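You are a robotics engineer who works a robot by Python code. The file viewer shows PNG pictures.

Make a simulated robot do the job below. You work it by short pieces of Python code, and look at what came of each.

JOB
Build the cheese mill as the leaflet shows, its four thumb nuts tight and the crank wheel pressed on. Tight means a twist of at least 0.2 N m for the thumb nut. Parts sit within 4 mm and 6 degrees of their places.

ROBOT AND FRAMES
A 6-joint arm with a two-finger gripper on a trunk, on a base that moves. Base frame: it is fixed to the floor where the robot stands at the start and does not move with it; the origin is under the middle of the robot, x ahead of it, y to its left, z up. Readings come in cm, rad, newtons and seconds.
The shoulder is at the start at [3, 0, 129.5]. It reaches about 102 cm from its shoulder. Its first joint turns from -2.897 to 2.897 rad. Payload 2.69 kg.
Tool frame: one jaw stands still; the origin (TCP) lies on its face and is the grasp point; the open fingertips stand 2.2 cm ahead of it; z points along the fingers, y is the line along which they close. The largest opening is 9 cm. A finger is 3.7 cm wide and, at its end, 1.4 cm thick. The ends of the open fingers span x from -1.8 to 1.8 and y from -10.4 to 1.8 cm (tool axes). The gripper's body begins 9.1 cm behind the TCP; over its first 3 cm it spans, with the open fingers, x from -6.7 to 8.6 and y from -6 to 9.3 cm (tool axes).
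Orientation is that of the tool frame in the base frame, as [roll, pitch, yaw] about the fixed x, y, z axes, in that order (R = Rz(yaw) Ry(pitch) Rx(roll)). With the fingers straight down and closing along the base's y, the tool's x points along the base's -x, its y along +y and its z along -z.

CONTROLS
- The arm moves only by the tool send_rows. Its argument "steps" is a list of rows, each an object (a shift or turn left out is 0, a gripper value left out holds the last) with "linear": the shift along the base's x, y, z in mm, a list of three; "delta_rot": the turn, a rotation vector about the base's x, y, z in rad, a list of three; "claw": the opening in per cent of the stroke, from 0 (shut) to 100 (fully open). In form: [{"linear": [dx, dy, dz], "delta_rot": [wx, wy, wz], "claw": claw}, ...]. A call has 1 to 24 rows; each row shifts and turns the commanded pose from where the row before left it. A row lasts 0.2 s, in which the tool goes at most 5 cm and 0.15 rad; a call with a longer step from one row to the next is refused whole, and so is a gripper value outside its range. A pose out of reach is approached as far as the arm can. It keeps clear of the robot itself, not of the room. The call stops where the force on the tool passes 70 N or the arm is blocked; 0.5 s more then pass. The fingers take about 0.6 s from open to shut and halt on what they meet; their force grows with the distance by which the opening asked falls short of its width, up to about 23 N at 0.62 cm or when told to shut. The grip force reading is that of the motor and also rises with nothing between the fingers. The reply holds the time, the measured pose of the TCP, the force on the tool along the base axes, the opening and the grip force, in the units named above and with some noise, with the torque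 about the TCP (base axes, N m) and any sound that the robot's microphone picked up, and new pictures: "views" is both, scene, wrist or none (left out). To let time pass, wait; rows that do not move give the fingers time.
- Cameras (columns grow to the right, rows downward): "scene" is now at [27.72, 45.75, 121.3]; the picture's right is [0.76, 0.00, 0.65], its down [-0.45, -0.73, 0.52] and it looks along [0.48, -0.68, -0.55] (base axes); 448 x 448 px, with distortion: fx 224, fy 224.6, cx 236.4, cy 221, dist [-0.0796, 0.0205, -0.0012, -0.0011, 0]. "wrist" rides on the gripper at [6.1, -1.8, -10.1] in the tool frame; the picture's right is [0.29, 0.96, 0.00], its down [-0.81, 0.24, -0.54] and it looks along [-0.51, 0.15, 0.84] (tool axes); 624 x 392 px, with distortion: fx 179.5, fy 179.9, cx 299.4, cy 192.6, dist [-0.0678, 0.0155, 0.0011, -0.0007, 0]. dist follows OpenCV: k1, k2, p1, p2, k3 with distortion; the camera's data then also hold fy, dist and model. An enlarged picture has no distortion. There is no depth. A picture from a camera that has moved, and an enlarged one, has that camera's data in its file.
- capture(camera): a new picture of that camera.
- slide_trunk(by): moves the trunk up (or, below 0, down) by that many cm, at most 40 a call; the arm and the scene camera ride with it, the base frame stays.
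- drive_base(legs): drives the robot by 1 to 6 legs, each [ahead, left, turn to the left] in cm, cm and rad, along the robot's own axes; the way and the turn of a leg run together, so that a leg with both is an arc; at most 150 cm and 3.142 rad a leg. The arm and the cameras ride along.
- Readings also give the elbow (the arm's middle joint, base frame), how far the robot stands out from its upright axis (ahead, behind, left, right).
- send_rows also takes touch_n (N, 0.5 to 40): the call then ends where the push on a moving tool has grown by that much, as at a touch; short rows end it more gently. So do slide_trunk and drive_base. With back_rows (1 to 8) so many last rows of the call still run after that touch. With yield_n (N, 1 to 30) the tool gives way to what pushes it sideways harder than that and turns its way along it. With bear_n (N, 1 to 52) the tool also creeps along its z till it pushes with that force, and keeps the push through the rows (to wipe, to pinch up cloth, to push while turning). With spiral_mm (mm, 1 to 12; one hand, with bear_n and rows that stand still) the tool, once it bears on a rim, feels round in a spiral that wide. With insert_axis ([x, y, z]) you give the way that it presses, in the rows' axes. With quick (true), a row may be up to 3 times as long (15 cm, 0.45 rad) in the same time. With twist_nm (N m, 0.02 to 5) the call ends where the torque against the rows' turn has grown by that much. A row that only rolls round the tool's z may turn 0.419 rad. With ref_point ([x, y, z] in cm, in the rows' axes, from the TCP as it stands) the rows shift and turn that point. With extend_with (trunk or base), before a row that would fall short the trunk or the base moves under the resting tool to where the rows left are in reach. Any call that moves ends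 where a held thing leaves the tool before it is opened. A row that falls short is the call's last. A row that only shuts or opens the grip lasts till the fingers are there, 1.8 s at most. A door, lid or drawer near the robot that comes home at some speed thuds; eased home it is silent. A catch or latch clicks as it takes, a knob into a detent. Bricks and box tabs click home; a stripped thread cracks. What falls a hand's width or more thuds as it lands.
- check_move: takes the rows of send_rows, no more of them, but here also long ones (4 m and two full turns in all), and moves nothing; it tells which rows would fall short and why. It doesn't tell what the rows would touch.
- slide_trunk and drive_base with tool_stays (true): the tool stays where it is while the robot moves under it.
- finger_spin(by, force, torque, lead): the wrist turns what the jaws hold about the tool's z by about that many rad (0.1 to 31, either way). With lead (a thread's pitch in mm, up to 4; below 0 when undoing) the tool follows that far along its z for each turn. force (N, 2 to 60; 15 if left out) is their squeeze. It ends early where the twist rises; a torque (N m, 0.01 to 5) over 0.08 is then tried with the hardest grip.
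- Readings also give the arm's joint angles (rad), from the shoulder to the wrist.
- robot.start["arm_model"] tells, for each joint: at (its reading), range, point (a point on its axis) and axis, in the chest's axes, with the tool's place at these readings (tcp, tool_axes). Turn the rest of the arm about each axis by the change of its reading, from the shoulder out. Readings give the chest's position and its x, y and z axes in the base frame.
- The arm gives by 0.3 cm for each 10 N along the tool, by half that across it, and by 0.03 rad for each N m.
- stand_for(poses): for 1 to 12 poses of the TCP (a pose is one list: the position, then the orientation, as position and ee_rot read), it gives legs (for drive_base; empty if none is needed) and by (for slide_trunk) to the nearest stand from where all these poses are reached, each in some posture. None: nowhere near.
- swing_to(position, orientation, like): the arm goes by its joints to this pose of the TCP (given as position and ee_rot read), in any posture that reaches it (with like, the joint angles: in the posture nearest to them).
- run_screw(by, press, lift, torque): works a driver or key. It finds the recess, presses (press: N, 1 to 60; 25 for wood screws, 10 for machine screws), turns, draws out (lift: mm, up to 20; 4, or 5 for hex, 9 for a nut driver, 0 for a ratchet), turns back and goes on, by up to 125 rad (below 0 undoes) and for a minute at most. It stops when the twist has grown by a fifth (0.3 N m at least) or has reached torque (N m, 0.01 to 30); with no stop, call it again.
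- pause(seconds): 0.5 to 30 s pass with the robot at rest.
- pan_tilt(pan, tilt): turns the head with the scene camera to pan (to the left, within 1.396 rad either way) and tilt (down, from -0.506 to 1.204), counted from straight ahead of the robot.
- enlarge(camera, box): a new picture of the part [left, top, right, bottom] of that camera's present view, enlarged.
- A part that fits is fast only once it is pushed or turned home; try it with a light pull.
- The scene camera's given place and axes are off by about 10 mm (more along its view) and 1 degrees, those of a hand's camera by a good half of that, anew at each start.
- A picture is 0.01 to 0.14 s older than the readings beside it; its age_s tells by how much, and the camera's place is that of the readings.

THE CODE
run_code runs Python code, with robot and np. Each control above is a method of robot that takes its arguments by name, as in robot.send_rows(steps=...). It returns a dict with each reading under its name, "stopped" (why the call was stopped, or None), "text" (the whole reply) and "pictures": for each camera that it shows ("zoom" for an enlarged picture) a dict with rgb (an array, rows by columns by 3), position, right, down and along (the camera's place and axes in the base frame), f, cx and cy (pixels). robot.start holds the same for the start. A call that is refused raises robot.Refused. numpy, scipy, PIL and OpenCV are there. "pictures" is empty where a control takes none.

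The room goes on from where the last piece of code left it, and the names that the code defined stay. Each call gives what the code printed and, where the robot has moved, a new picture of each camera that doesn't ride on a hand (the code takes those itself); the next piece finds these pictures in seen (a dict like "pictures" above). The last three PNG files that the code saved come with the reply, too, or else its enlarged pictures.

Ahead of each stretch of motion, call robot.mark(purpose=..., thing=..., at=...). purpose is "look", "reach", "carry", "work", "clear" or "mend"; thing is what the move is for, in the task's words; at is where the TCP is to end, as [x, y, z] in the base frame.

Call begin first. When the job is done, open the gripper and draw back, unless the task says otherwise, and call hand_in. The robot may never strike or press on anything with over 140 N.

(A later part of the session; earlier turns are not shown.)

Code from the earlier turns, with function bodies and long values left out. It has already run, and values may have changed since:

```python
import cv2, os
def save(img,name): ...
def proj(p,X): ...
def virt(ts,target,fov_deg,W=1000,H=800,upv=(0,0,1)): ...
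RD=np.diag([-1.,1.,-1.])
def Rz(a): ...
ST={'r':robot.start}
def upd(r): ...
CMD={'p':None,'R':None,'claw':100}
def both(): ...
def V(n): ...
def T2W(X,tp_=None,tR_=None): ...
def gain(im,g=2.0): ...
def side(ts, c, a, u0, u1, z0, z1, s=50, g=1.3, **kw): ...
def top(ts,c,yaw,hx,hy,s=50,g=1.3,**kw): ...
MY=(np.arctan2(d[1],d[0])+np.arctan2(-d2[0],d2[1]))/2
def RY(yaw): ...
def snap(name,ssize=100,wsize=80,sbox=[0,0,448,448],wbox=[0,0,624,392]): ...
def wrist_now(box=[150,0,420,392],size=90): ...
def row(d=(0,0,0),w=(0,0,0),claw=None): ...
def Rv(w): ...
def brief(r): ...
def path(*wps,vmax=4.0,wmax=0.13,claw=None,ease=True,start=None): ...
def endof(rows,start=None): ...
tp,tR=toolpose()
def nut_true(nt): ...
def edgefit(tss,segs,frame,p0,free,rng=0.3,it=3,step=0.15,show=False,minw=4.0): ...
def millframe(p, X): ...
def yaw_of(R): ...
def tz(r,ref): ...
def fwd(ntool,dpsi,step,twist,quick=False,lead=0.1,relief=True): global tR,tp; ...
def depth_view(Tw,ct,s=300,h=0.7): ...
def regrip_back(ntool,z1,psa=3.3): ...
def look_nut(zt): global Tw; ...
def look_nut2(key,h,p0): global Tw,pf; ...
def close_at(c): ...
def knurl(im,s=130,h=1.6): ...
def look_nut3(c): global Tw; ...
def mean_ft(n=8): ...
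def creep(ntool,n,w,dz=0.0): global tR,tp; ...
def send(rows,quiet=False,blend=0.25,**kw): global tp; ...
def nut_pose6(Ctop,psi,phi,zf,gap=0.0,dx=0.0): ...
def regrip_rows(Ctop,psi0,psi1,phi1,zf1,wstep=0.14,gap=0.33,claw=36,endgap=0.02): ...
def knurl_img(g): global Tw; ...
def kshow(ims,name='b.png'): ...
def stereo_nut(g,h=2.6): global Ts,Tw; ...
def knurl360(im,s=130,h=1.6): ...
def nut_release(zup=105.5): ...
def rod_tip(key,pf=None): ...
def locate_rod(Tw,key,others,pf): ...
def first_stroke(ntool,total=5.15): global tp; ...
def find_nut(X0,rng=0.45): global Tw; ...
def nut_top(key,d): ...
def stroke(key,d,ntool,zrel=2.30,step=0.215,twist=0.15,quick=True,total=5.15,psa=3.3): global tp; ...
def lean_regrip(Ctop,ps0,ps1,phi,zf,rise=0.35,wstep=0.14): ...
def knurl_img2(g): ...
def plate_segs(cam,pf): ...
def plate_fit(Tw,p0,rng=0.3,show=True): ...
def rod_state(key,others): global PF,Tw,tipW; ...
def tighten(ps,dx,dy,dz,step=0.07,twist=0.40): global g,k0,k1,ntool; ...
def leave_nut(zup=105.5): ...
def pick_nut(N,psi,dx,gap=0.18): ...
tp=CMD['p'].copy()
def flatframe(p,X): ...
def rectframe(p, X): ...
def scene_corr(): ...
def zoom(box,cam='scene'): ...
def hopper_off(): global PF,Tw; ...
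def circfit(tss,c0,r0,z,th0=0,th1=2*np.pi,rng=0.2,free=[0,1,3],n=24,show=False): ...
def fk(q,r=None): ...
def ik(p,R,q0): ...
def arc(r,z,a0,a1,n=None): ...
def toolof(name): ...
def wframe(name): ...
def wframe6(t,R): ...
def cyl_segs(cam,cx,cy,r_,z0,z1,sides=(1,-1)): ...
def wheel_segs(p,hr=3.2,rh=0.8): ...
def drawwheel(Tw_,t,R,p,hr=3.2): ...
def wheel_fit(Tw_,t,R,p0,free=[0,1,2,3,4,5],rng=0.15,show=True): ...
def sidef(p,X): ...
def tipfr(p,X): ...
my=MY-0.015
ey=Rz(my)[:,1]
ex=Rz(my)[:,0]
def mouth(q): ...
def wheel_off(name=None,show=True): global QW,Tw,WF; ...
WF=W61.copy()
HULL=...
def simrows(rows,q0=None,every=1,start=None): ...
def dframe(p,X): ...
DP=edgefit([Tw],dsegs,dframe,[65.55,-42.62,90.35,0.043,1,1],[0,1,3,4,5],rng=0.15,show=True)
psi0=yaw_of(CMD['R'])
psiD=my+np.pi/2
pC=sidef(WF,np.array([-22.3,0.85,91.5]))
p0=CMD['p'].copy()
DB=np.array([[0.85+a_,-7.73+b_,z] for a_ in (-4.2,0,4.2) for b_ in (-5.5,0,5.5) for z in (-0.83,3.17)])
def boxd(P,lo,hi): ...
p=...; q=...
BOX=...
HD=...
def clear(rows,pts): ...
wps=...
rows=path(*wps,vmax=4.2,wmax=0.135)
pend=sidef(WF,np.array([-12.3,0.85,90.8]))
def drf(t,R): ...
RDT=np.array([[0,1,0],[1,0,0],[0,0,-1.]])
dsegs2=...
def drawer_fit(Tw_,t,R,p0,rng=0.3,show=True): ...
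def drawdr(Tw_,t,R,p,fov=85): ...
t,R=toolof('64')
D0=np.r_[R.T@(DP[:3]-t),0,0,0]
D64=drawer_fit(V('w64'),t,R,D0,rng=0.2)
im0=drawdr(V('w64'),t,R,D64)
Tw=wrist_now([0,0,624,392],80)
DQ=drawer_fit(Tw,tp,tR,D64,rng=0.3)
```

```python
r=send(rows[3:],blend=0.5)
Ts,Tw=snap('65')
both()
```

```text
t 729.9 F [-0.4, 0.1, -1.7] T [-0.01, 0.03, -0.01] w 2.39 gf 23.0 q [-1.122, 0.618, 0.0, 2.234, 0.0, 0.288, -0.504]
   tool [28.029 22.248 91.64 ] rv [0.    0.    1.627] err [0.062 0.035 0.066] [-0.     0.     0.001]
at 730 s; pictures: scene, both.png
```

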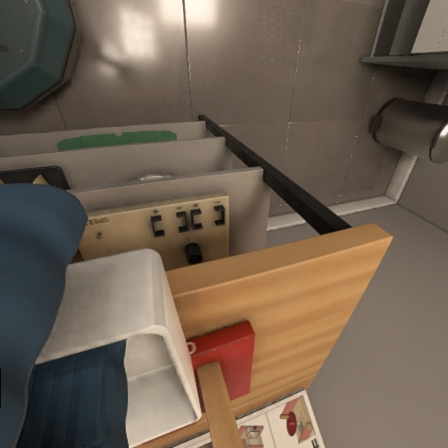

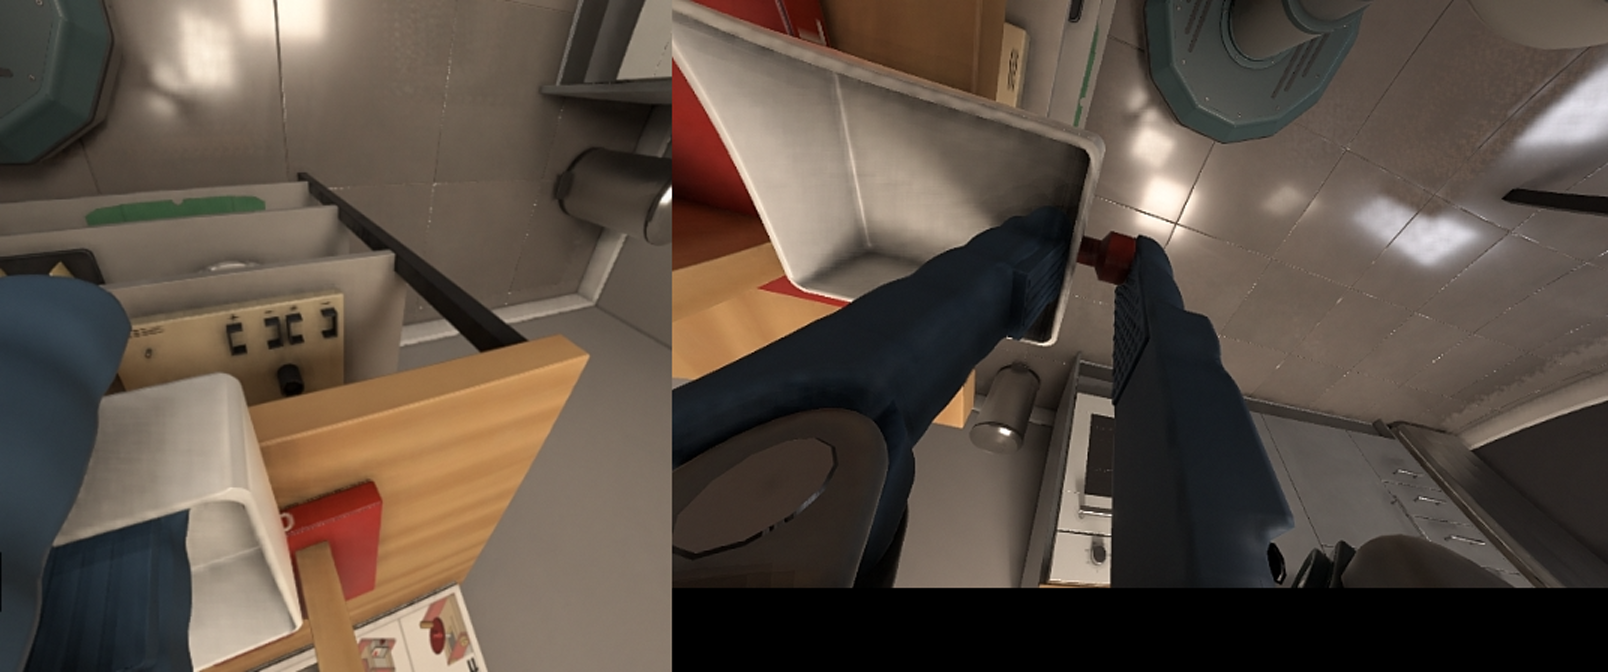

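```python
o=sidef(WF,np.array([-5.5,0,0]))
ims=[side(T_,o,-ey,-11,6,85.5,97,45,g=1.3) for T_ in (Tw,Ts)]
save(np.vstack(ims),'a.png')
ims=[top(T_,sidef(WF,np.array([-8,2,87.65])),my,8,9,40) for T_ in (Tw,Ts)]
save(np.hstack(ims),'b.png')
toMm=lambda P:(P-sidef(WF,np.zeros(3)))@Rz(my)
Dt=np.array([0.83,-7.72,-0.85])
print(toMm(np.array([T2W(Dt+[a_,b_,z]) for a_ in (-4.2,4.2) for b_ in (-5.5,5.5) for z in (4.0,)])))
zb=T2W(Dt)[2]
ims=[top(T_,sidef(WF,np.array([-14,0,0]))+[0,0,zb],my,8,6,40) for T_ in (Tw,Ts)]
save(np.hstack(ims),'c.png')
```

```text
[[ -9.025   4.335  88.411]
 [-20.025   4.302  88.414]
 [ -9.     -4.065  88.412]
 [-20.     -4.098  88.416]]
at 730 s; pictures: a.png, b.png, c.png
```

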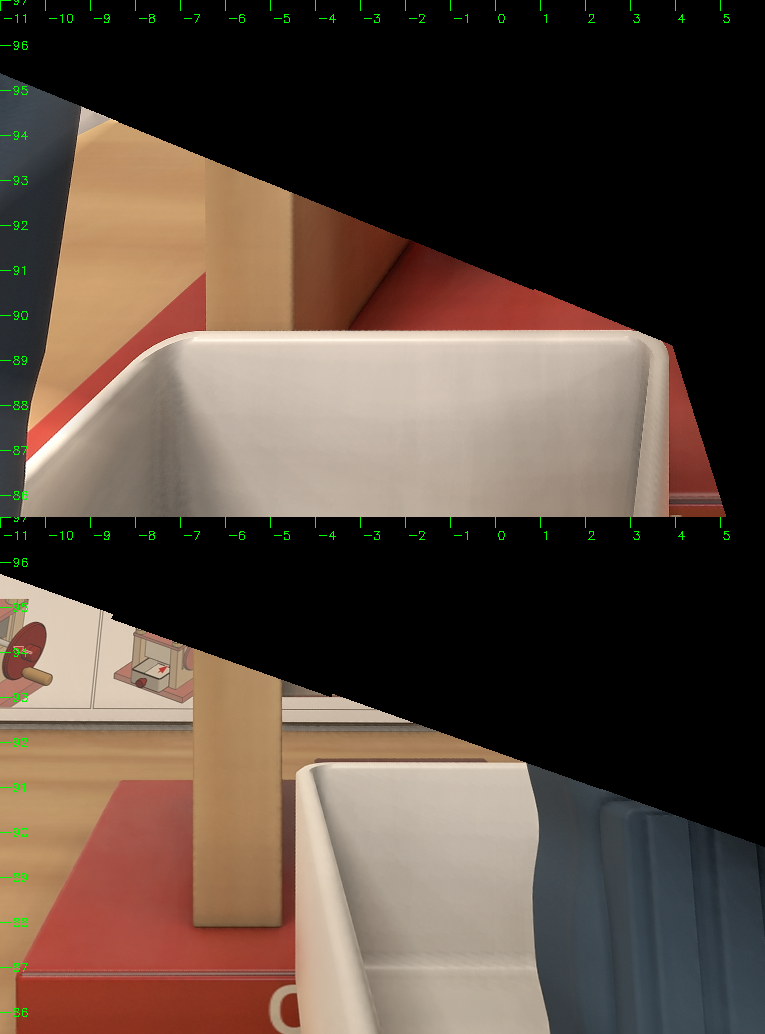

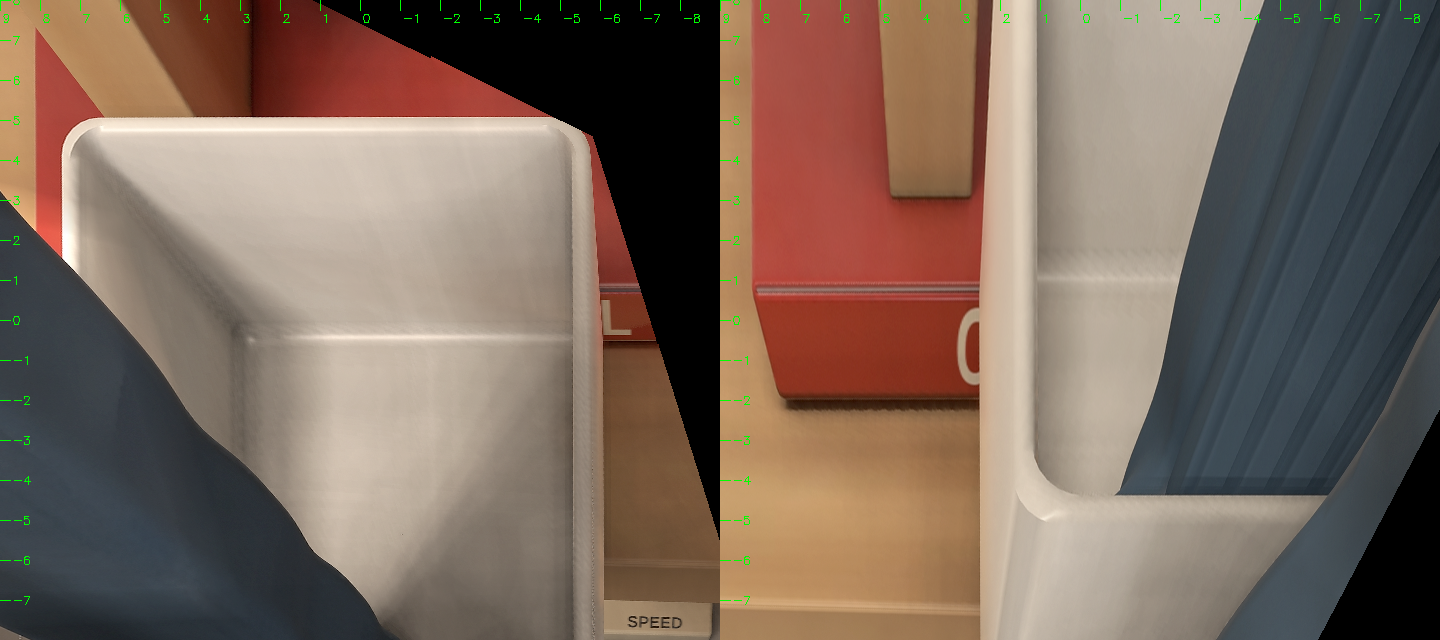

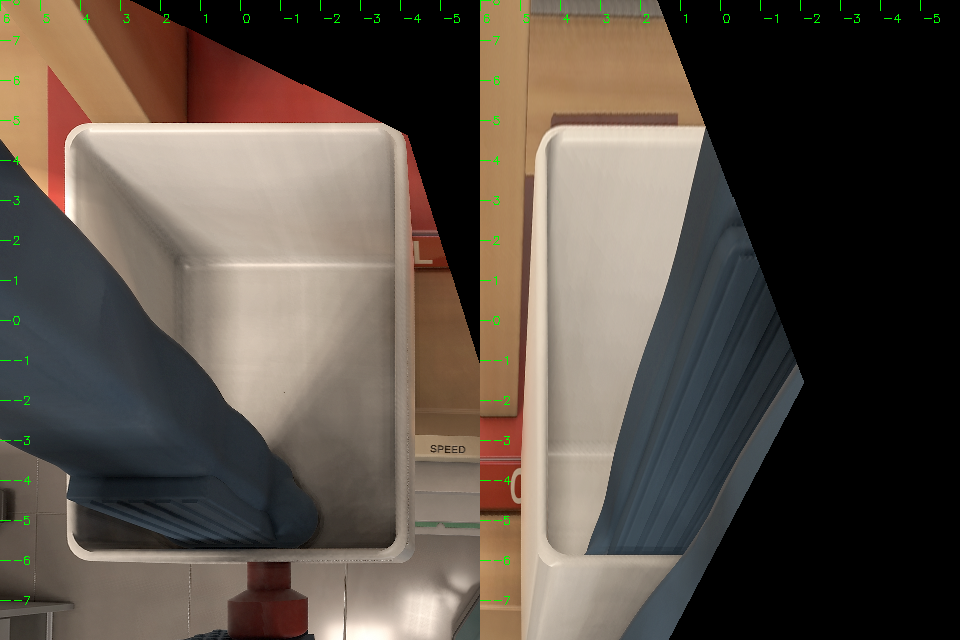

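```python
rows=[row(1.0*ex-0.05*ey+[0,0,-0.1]),row(1.0*ex-0.05*ey+[0,0,-0.15])]+[row(1.0*ex)]*6+[row(0.7*ex+[0,0,-0.05]),row(0.4*ex+[0,0,-0.05])]
r=send(rows,touch_n=3,blend=0)
print(toMm(CMD['p']))
Ts,Tw=snap('66')
both()
ims=[top(T_,sidef(WF,np.array([-6,0,87.75])),my,7,9,40) for T_ in (Tw,Ts)]
save(np.hstack(ims),'b.png')
```

```text
t 734.1 F [-0.1, 0.8, -0.8] T [-0.01, 0.06, -0.02] w 2.39 gf 22.7 q [-0.946, 0.681, 0.0, 2.084, -0.002, 0.375, -0.679]
   tool [37.039 22.414 91.101] rv [0.001 0.002 1.627] err [-0.021 -0.18  -0.123] [-0.     0.002  0.002]
[-13.134   0.826  91.216]
at 734 s; pictures: scene, both.png, b.png
```

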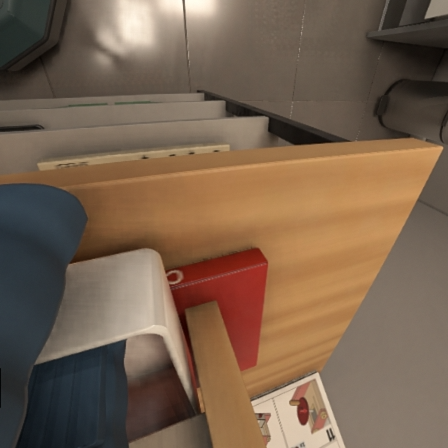

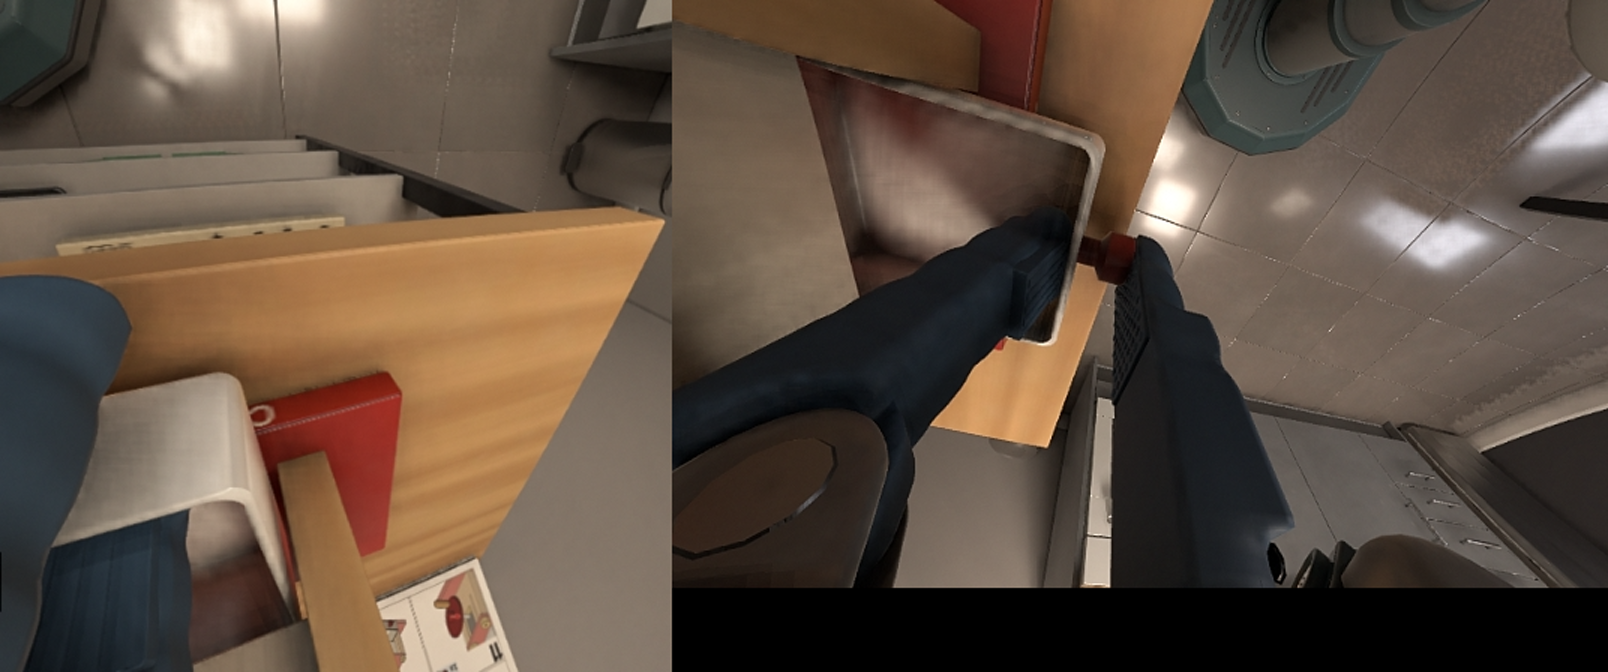

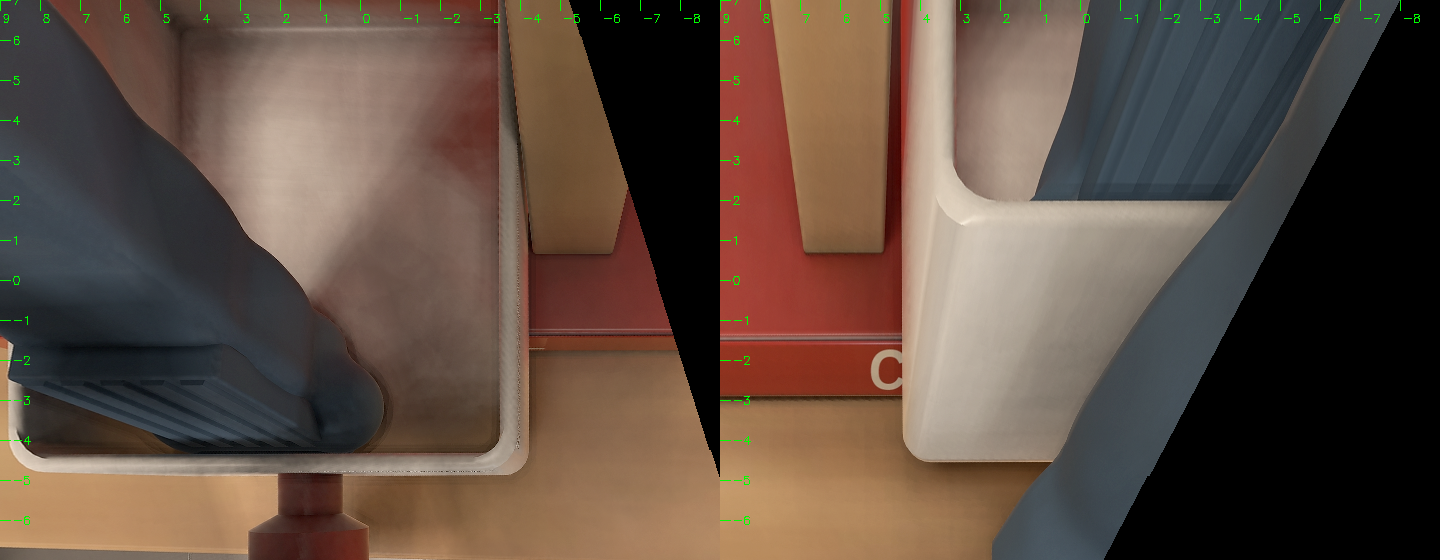

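```python
rows=[row(0.08*ey+[0,0,-0.08]),row(0.08*ey+[0,0,-0.08])]+[row((0,0,-0.08))]*5
r=send(rows,touch_n=2,blend=0)
print(toMm(CMD['p']))
# plan: out of the drawer, back, lean and down behind the knob
RP=Rz(my)@Rv([0,-0.44,0])@Rz(np.pi/2)@RD; print(RP)
cpt=np.array([0,-2.4,1.4])
Pm=lambda x,y,z: sidef(WF,np.array([x,y,z]))
pP=Pm(-14.3,0.2,89.75)-RP@cpt; pQ=Pm(-7.5,0.2,89.75)-RP@cpt; print(toMm(pP),toMm(pQ))
q,e=ik(pP,RP,np.array([-1.0,0.6,0,2.2,-1.0,0.4,0.3])); print(q,e); q,e=ik(pQ,RP,q); print(q,e)
q,e=ik(pP,RP,np.array([-1.0,0.6,0,2.2,1.0,0.4,-1.7])); print(q,e); q,e=ik(pQ,RP,q); print(q,e)
```

```text
t 735.9 F [0.0, -0.9, -0.5] T [-0.01, 0.01, -0.03] w 2.39 gf 22.8 q [-0.949, 0.688, 0.0, 2.077, -0.003, 0.375, -0.674]
   >> stopped in row 6: the force on the tool changed by as much as was asked; the commanded pose now lies on the row's line, as far along as the tool got
   tool [37.057 22.841 90.866] rv [-0.     0.002  1.626] err [0.006 0.087 0.   ] [-0.001  0.001  0.001]
[-13.134   0.986  90.857]
[[ 0.053 -0.903  0.425]
 [-0.999 -0.048  0.022]
 [-0.    -0.426 -0.905]]
[-17.067   0.229  89.994] [-10.267   0.215  89.994]
[-1.226  0.703  0.     2.289 -1.644  0.405  1.216] 2.842170943040401e-14
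[-1.075  0.727  0.     2.198 -1.634  0.373  1.045] 4.293642702410246e-13
[-1.226  0.703  0.     2.289  1.498 -0.405 -1.926] 4.263256414560601e-14
[-1.075  0.727  0.     2.198  1.508 -0.373 -2.097] 6.110667527536862e-13
at 736 s; pictures: scene
```

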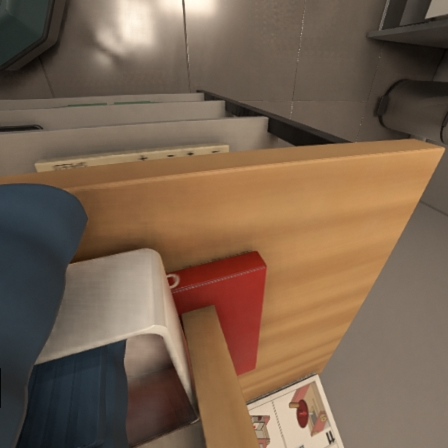

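```python
lean=lambda a_: Rz(my)@Rv([0,-a_,0])@Rz(np.pi/2)@RD
robot.mark(purpose='clear',thing='drawer',at=[float(x) for x in Pm(-13.5,1.0,94.6)])
rows=[row(claw=36),row(-0.3*ex+[0,0,0.3])]
rows+=path((tuple(Pm(-13.5,1.0,94.6)),None),vmax=2.2,start=endof(rows))
r=send(rows,blend=0.25)
robot.mark(purpose='reach',thing='drawer',at=[float(x) for x in Pm(-17.2,0.15,90.25)])
rows=path((tuple(Pm(-16.9,0.5,94.2)),lean(0.2)),(tuple(Pm(-17.4,0.2,92.0)),lean(0.28)),(tuple(Pm(-17.3,0.15,90.25)),lean(0.3)),vmax=1.2,wmax=0.05)
for w_ in rows: w_['claw']=0.0
print(len(rows)); clear(rows,[HD])
r=send(rows,blend=0.5)
Ts,Tw=snap('67')
both()
```

```text
t 737.5 F [0.0, -0.3, -0.3] T [-0.01, 0.04, -0.02] w 3.18 gf 0.0 q [-0.956, 0.604, 0.0, 2.087, -0.002, 0.452, -0.668]
   tool [36.68  22.633 94.554] rv [0.001 0.003 1.626] err [-0.004 -0.107 -0.04 ] [-0.001  0.002  0.001]
9
0 [36.3 22.7 94.6] [-0.97  0.61  0.    2.1  -0.04  0.42 -0.61] [(101.6, 3.3)]
1 [35.5 22.5 94.5] [-1.    0.6   0.    2.13 -0.15  0.38 -0.48] [(101.0, 4.3)]
2 [34.8 22.4 94.4] [-1.04  0.59  0.    2.17 -0.29  0.34 -0.31] [(100.4, 5.4)]
3 [34.  22.2 94.3] [-1.07  0.58  0.    2.2  -0.47  0.31 -0.11] [(99.7, 6.6)]
4 [33.3 22.1 94.1] [-1.11  0.58  0.    2.23 -0.67  0.29  0.13] [(99.0, 7.6)]
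5 [33.  21.9 93. ] [-1.13  0.6   0.    2.25 -0.9   0.28  0.38] [(97.4, 7.9)]
6 [32.8 21.8 91.9] [-1.15  0.63  0.    2.26 -1.14  0.28  0.63] [(95.9, 8.3)]
7 [32.9 21.7 90.8] [-1.16  0.66  0.    2.26 -1.27  0.27  0.77] [(94.6, 8.3)]
8 [32.9 21.7 90.3] [-1.16  0.67  0.    2.26 -1.33  0.28  0.84] [(94.0, 8.4)]
t 739.7 F [-0.5, 0.6, -0.3] T [0.0, 0.04, -0.01] w 0.0 gf 17.6 q [-1.157, 0.66, 0.0, 2.271, -1.316, 0.279, 0.819]
   tool [33.037 21.879 90.474] rv [-0.235 -0.242  1.616] err [0.051 0.073 0.108] [-0.002 -0.001  0.003]
at 740 s; pictures: scene, both.png
```

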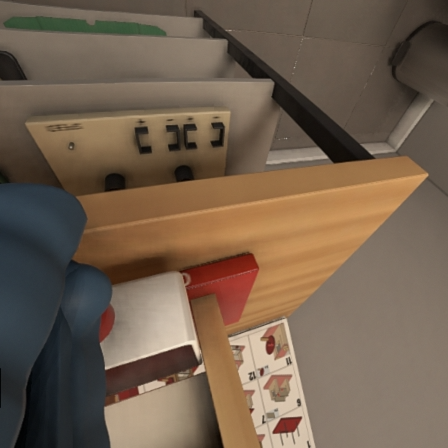

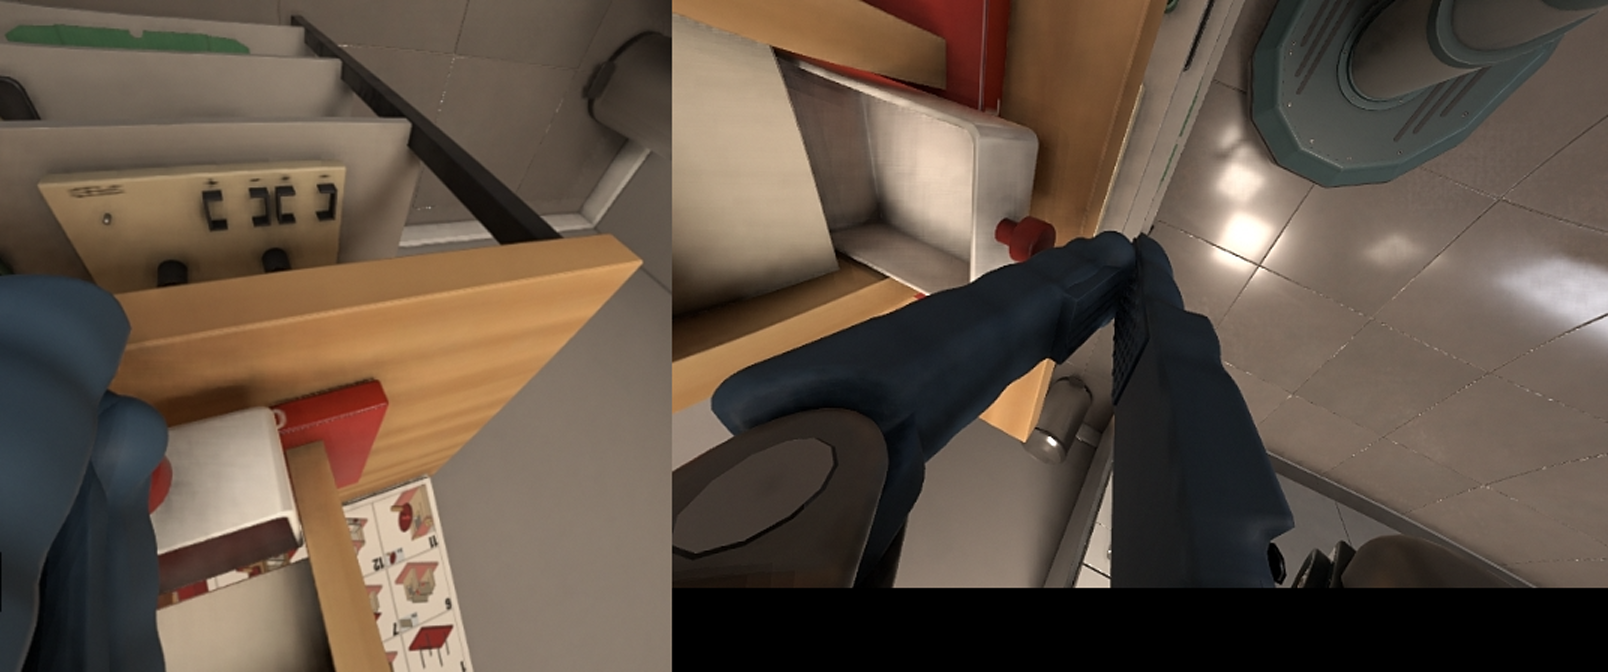

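```python
r_=ST['r']; print(r_['stands out'],r_['robot x, y, heading'],r_['position'], 'front of hand - TCP',r_['robot x, y, heading'][0]+r_['stands out'][0]-r_['position'][0])
save(np.hstack([side(Tw,Pm(0,y,0),ex,-20,-4,85,102,45) for y in (-1.7,0.15)]),'a.png')
```

```text
[29.5, 27.0, 43.6, 27.0] [7.04, -15.12, -0.003] [33.05, 21.72, 90.46] front of hand - TCP 3.490000000000002
at 740 s; pictures: a.png
```

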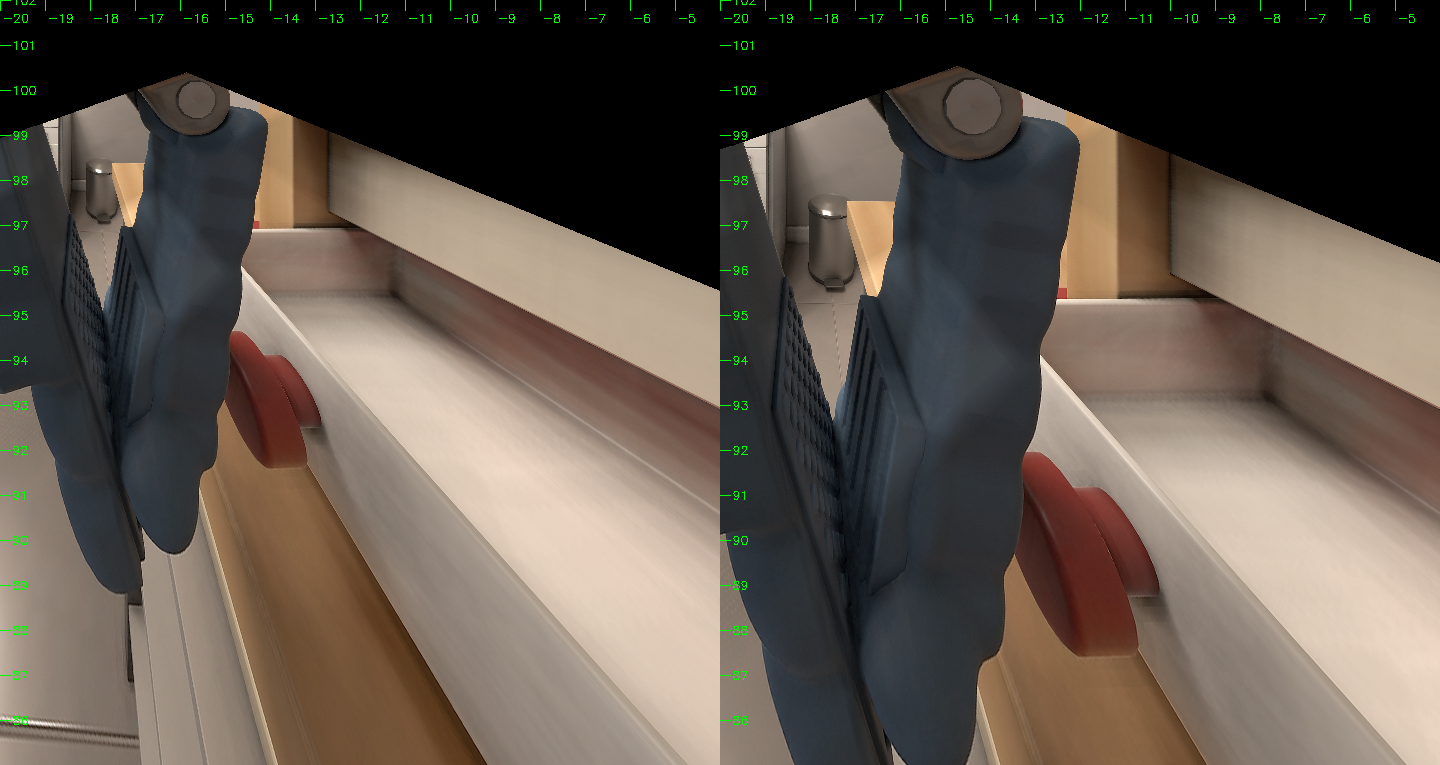

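```python
robot.mark(purpose='work',thing='drawer',at=[float(x) for x in Pm(-9.5,0.15,89.9)])
rows=path((tuple(Pm(-15.6,0.15,89.9)),lean(0.37)),(tuple(Pm(-10.7,0.15,89.9)),None),vmax=0.9,wmax=0.04)
print(len(rows))
r=send(rows,touch_n=3,blend=0.25)
print(toMm(CMD['p']))
Ts,Tw=snap('68')
both()
save(np.hstack([top(Tw,Pm(-6,0,z),my,4,8,50) for z in (87.7,91.7)]),'b.png')
```

```text
9
t 742.8 F [0.0, 0.3, 0.1] T [-0.01, 0.01, 0.02] w 0.0 gf 16.9 q [-1.052, 0.707, 0.0, 2.199, -1.482, 0.311, 0.878]
   tool [39.398 22.106 89.852] rv [-0.28  -0.299  1.601] err [-0.096  0.029 -0.042] [ 0.002  0.003 -0.002]
[-10.731   0.183  89.886]
at 743 s; pictures: scene, both.png, b.png
```

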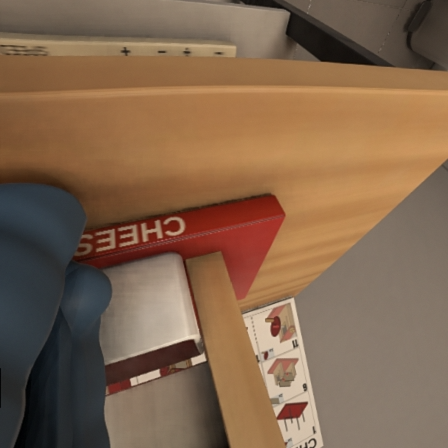

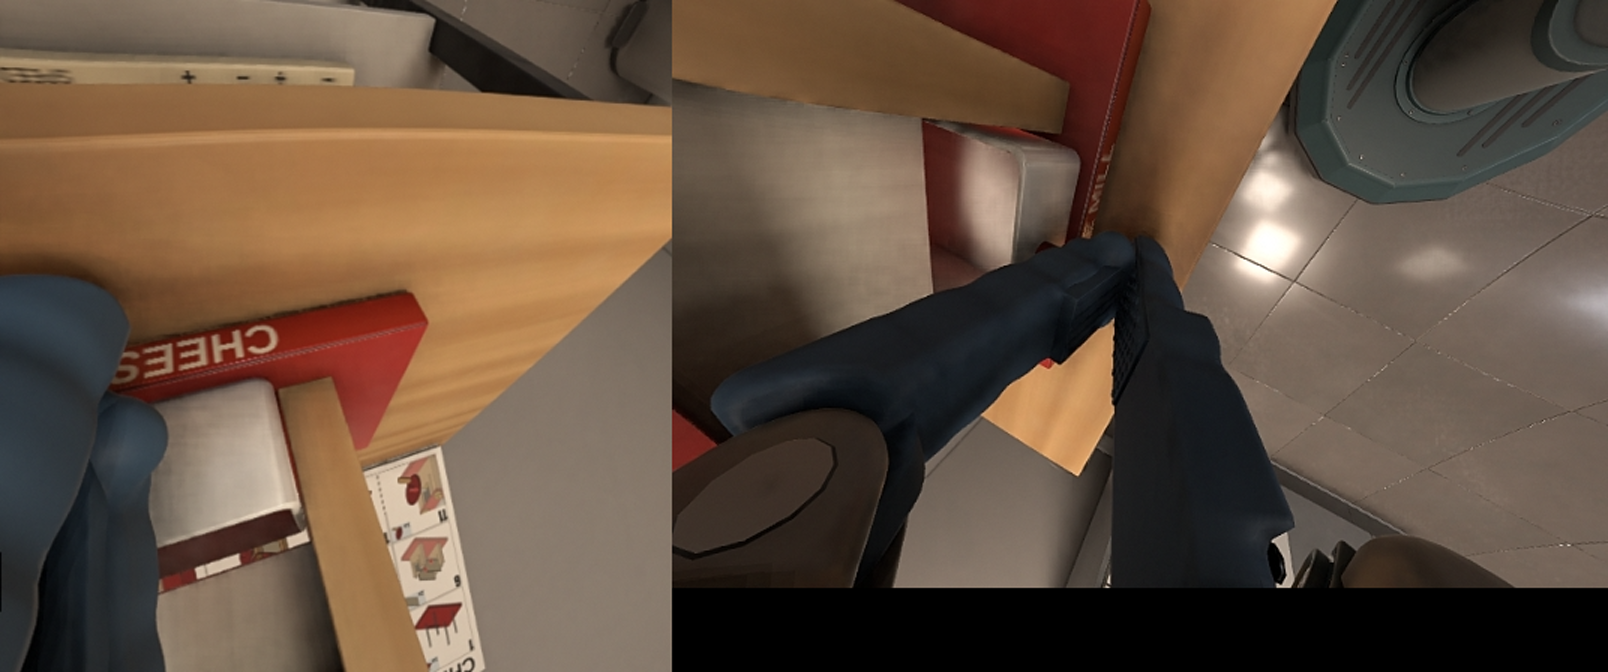

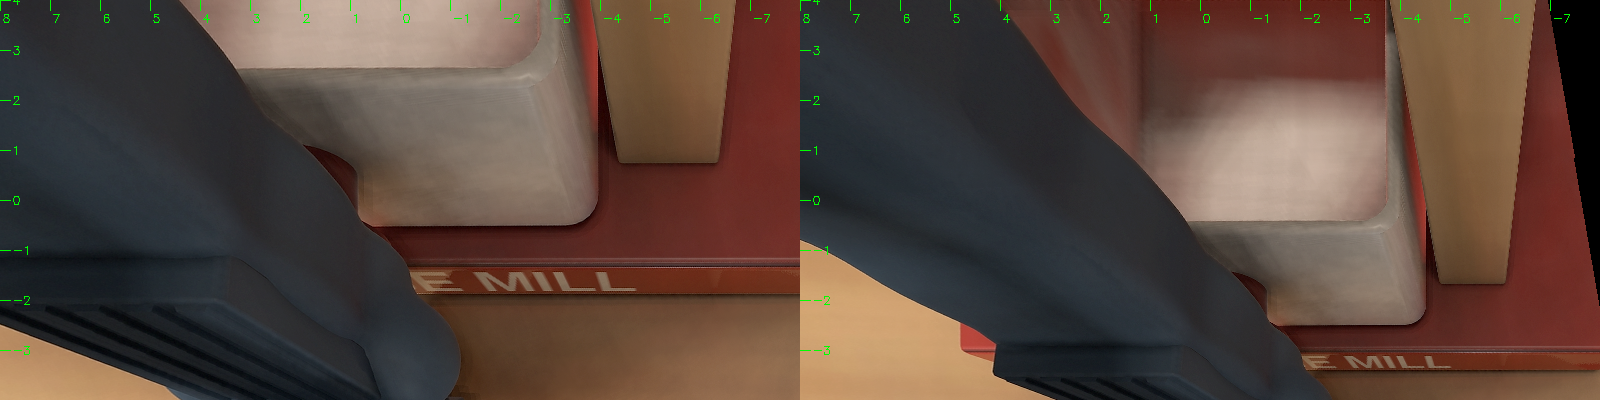

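```python
rows=[row(0.35*ex),row(0.3*ex),row(0.25*ex),row(0.15*ex)]+[row(0.07*ex)]*9
r=send(rows,touch_n=2.5,blend=0)
print(toMm(CMD['p']))
Ts,Tw=snap('69')
both()
save(np.hstack([top(Tw,Pm(-6,0,z),my,4,8,50) for z in (87.7,)]+[top(Ts,Pm(-6,0,z),my,4,8,50) for z in (87.7,)]),'b.png')
```

```text
t 745.7 F [-0.7, 0.7, 0.3] T [-0.01, -0.03, -0.02] w 0.0 gf 17.5 q [-1.025, 0.716, 0.0, 2.175, -1.454, 0.305, 0.822]
   >> stopped in row 12: the force on the tool changed by as much as was asked; the commanded pose now lies on the row's line, as far along as the tool got
   tool [40.88  22.237 89.88 ] rv [-0.283 -0.3    1.601] err [-0.005  0.086 -0.014] [ 0.001  0.001 -0.002]
[-9.338  0.183 89.886]
at 746 s; pictures: scene, both.png, b.png
```

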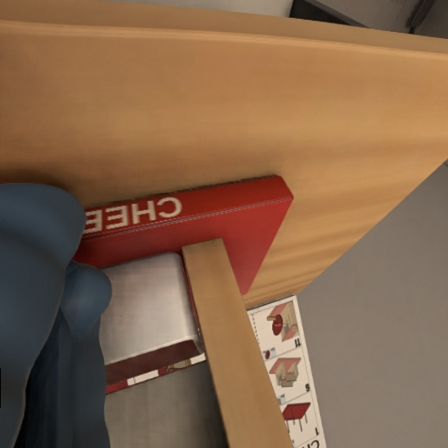

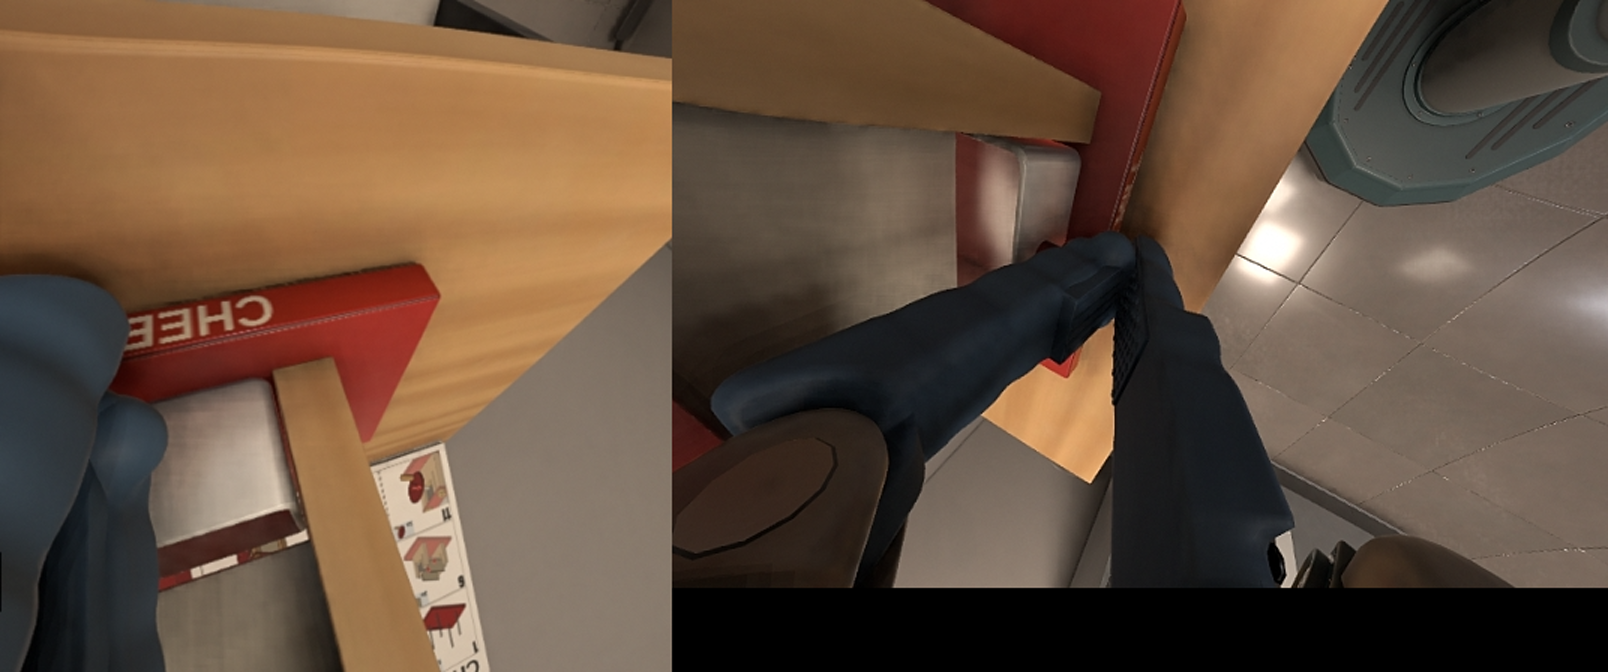

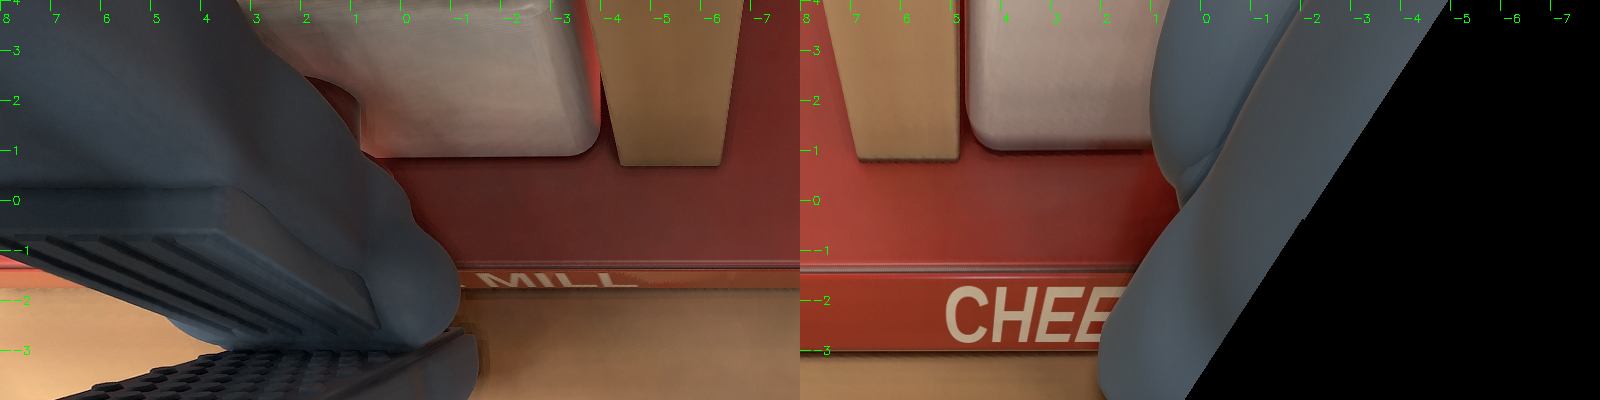

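```python
pF=Pm(-19,-11,112)
robot.mark(purpose='clear',thing='drawer',at=[float(x) for x in pF])
rows=path((tuple(Pm(-13.5,0.15,90.6)),None),(tuple(Pm(-19,-2,99)),None),(tuple(pF),None),vmax=3.5)
for i,w_ in enumerate(rows): w_['claw']=0.0 if i<4 else 100.0
clear(rows,[HD,np.array([[0,-10.6,1.0],[2,-10.6,1],[-2,-10.6,1]])])
```

```text
0 [39.2 22.1 90.2] [-1.06  0.71  0.    2.19 -1.46  0.31  0.86] [(93.0, 2.8), (93.1, 0.0)]
1 [36.3 21.7 91.3] [-1.12  0.67  0.    2.25 -1.44  0.32  0.9 ] [(94.1, 5.8), (94.2, 0.0)]
2 [34.5 20.9 94. ] [-1.15  0.58  0.    2.3  -1.32  0.34  0.8 ] [(96.9, 8.3), (96.9, 0.0)]
3 [32.8 20.1 96.8] [-1.18  0.49  0.    2.35 -1.18  0.36  0.69] [(99.6, 11.3), (99.7, 1.7)]
4 [31.4 19.1 99.6] [-1.21  0.4   0.    2.39 -1.05  0.39  0.58] [(102.4, 13.9), (102.4, 3.4)]
5 [ 31.5  17.2 102.3] [-1.18  0.3   0.    2.43 -0.95  0.41  0.44] [(105.2, 14.6), (105.2, 5.0)]
6 [ 31.6  15.3 105.1] [-1.16  0.2   0.    2.46 -0.84  0.45  0.3 ] [(107.9, 15.6), (108.0, 6.3)]
7 [ 31.7  13.4 107.9] [-1.13  0.09  0.    2.49 -0.73  0.5   0.15] [(110.7, 17.1), (110.7, 7.3)]
8 [ 31.8  11.5 110.6] [-1.1  -0.01  0.    2.5  -0.64  0.55  0.01] [(113.5, 18.9), (113.5, 9.4)]
9 [ 31.8  10.5 112. ] [-1.08 -0.06  0.    2.51 -0.59  0.59 -0.06] [(114.8, 19.9), (114.9, 10.7)]
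at 746 s; pictures: none, as the robot has not moved
```

```python
r=send(rows,blend=0.5)
r=upd(robot.pause(seconds=1.5)); brief(r)
Ts,Tw=snap('70')
both()
v=virt(Tw,Pm(0,-1,97),50,W=1100,H=1000); save(gain(v['rgb'],1.3),'a.png')
```

```text
t 748.1 F [0.7, 0.3, 0.5] T [-0.01, 0.0, -0.03] w 8.99 gf 0.1 q [-1.086, -0.082, 0.0, 2.517, -0.593, 0.588, -0.056]
   tool [ 31.702  10.46  111.991] rv [-0.28  -0.307  1.602] err [-0.05  -0.026 -0.009] [ 0.003 -0.001  0.001]
t 749.6 F [-0.4, -0.2, -0.8] T [-0.01, -0.03, -0.01] w 8.99 gf 0.1 q [-1.087, -0.08, 0.0, 2.515, -0.595, 0.592, -0.054]
   >> mean force: [0.05, -0.12, 0.17]
at 750 s; pictures: scene, both.png, a.png
```

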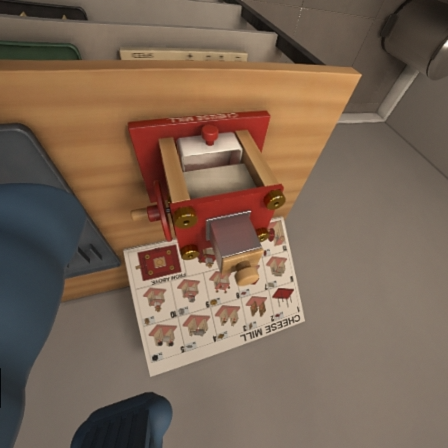

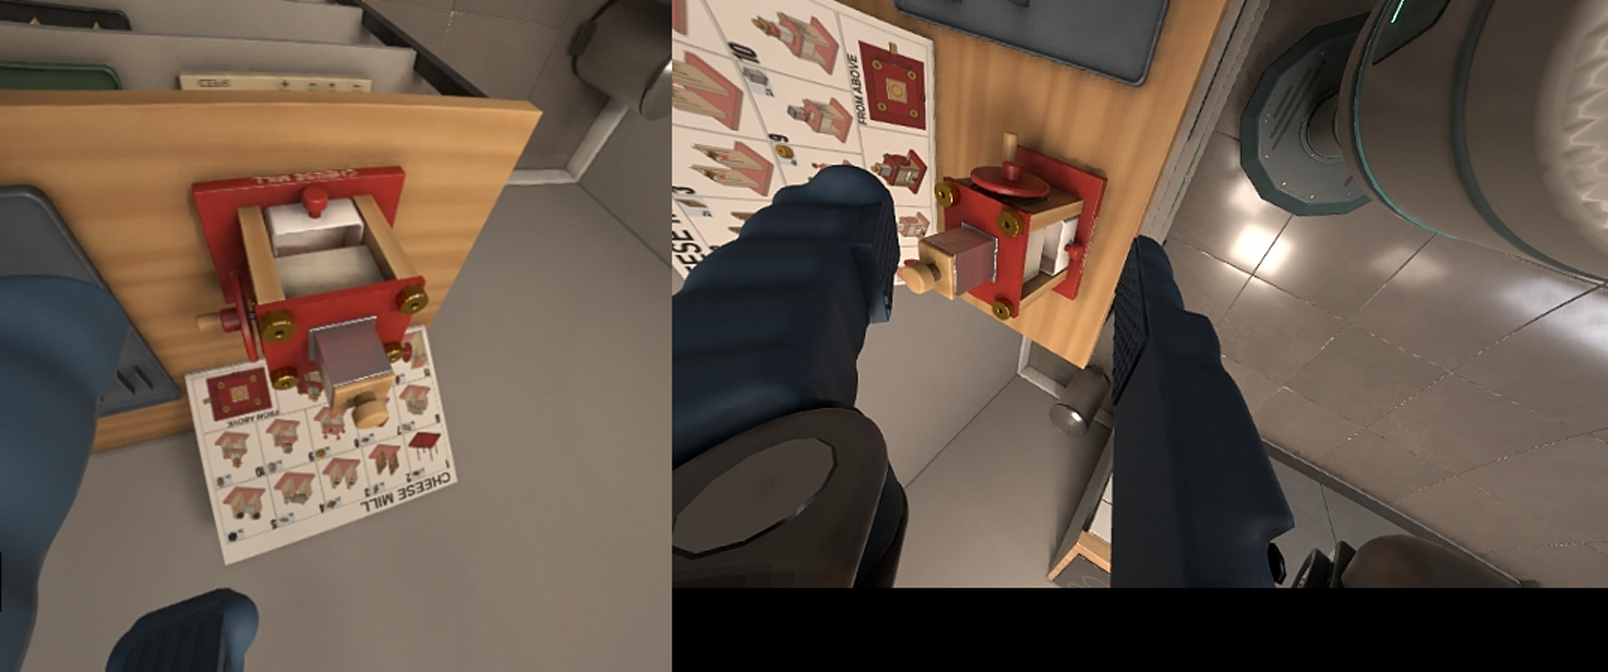

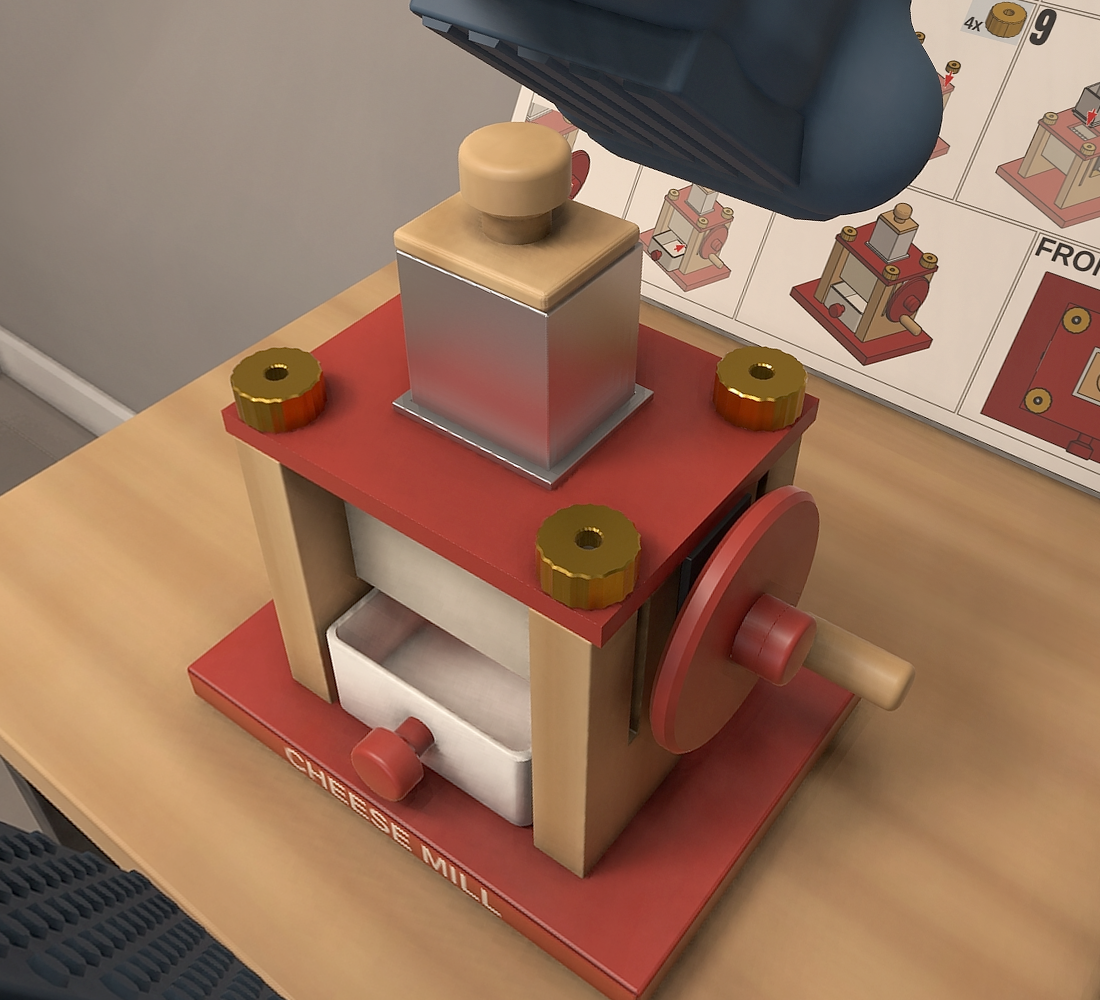

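```python
PF2=plate_fit(Tw,np.array([0.0,0.0,99.95,-0.016]),rng=0.4); print(PF2)
PFz2=PF2.copy(); dz=PF2[2]-99.95; PFz2[2]=dz
Pn=lambda x,y,z: millframe(PFz2,np.array([x,y,z]))
save(np.hstack([side(Tw,Pn(0,y,0),ex,-6,6,89,101,45) for y in (-8.1,-9.7,-12.3)]),'a.png')
save(np.hstack([top(Tw,Pn(0,0,z),MY+PF2[3],4,4,60) for z in (100.1,105.3)]+[top(Ts,Pn(0,0,100.1),MY+PF2[3],4,4,60)]),'b.png')
```

```text
inliers [(31, 45, 0.013), (85, 86, 0.0), (40, 45, 0.011), (59, 67, -0.002), (1, 5, 0.035), (7, 29, -0.052), (1, 2, -0.01), (20, 24, -0.014)]
[ 0.064  0.101 99.988 -0.015]
at 750 s; pictures: a.png, b.png
```

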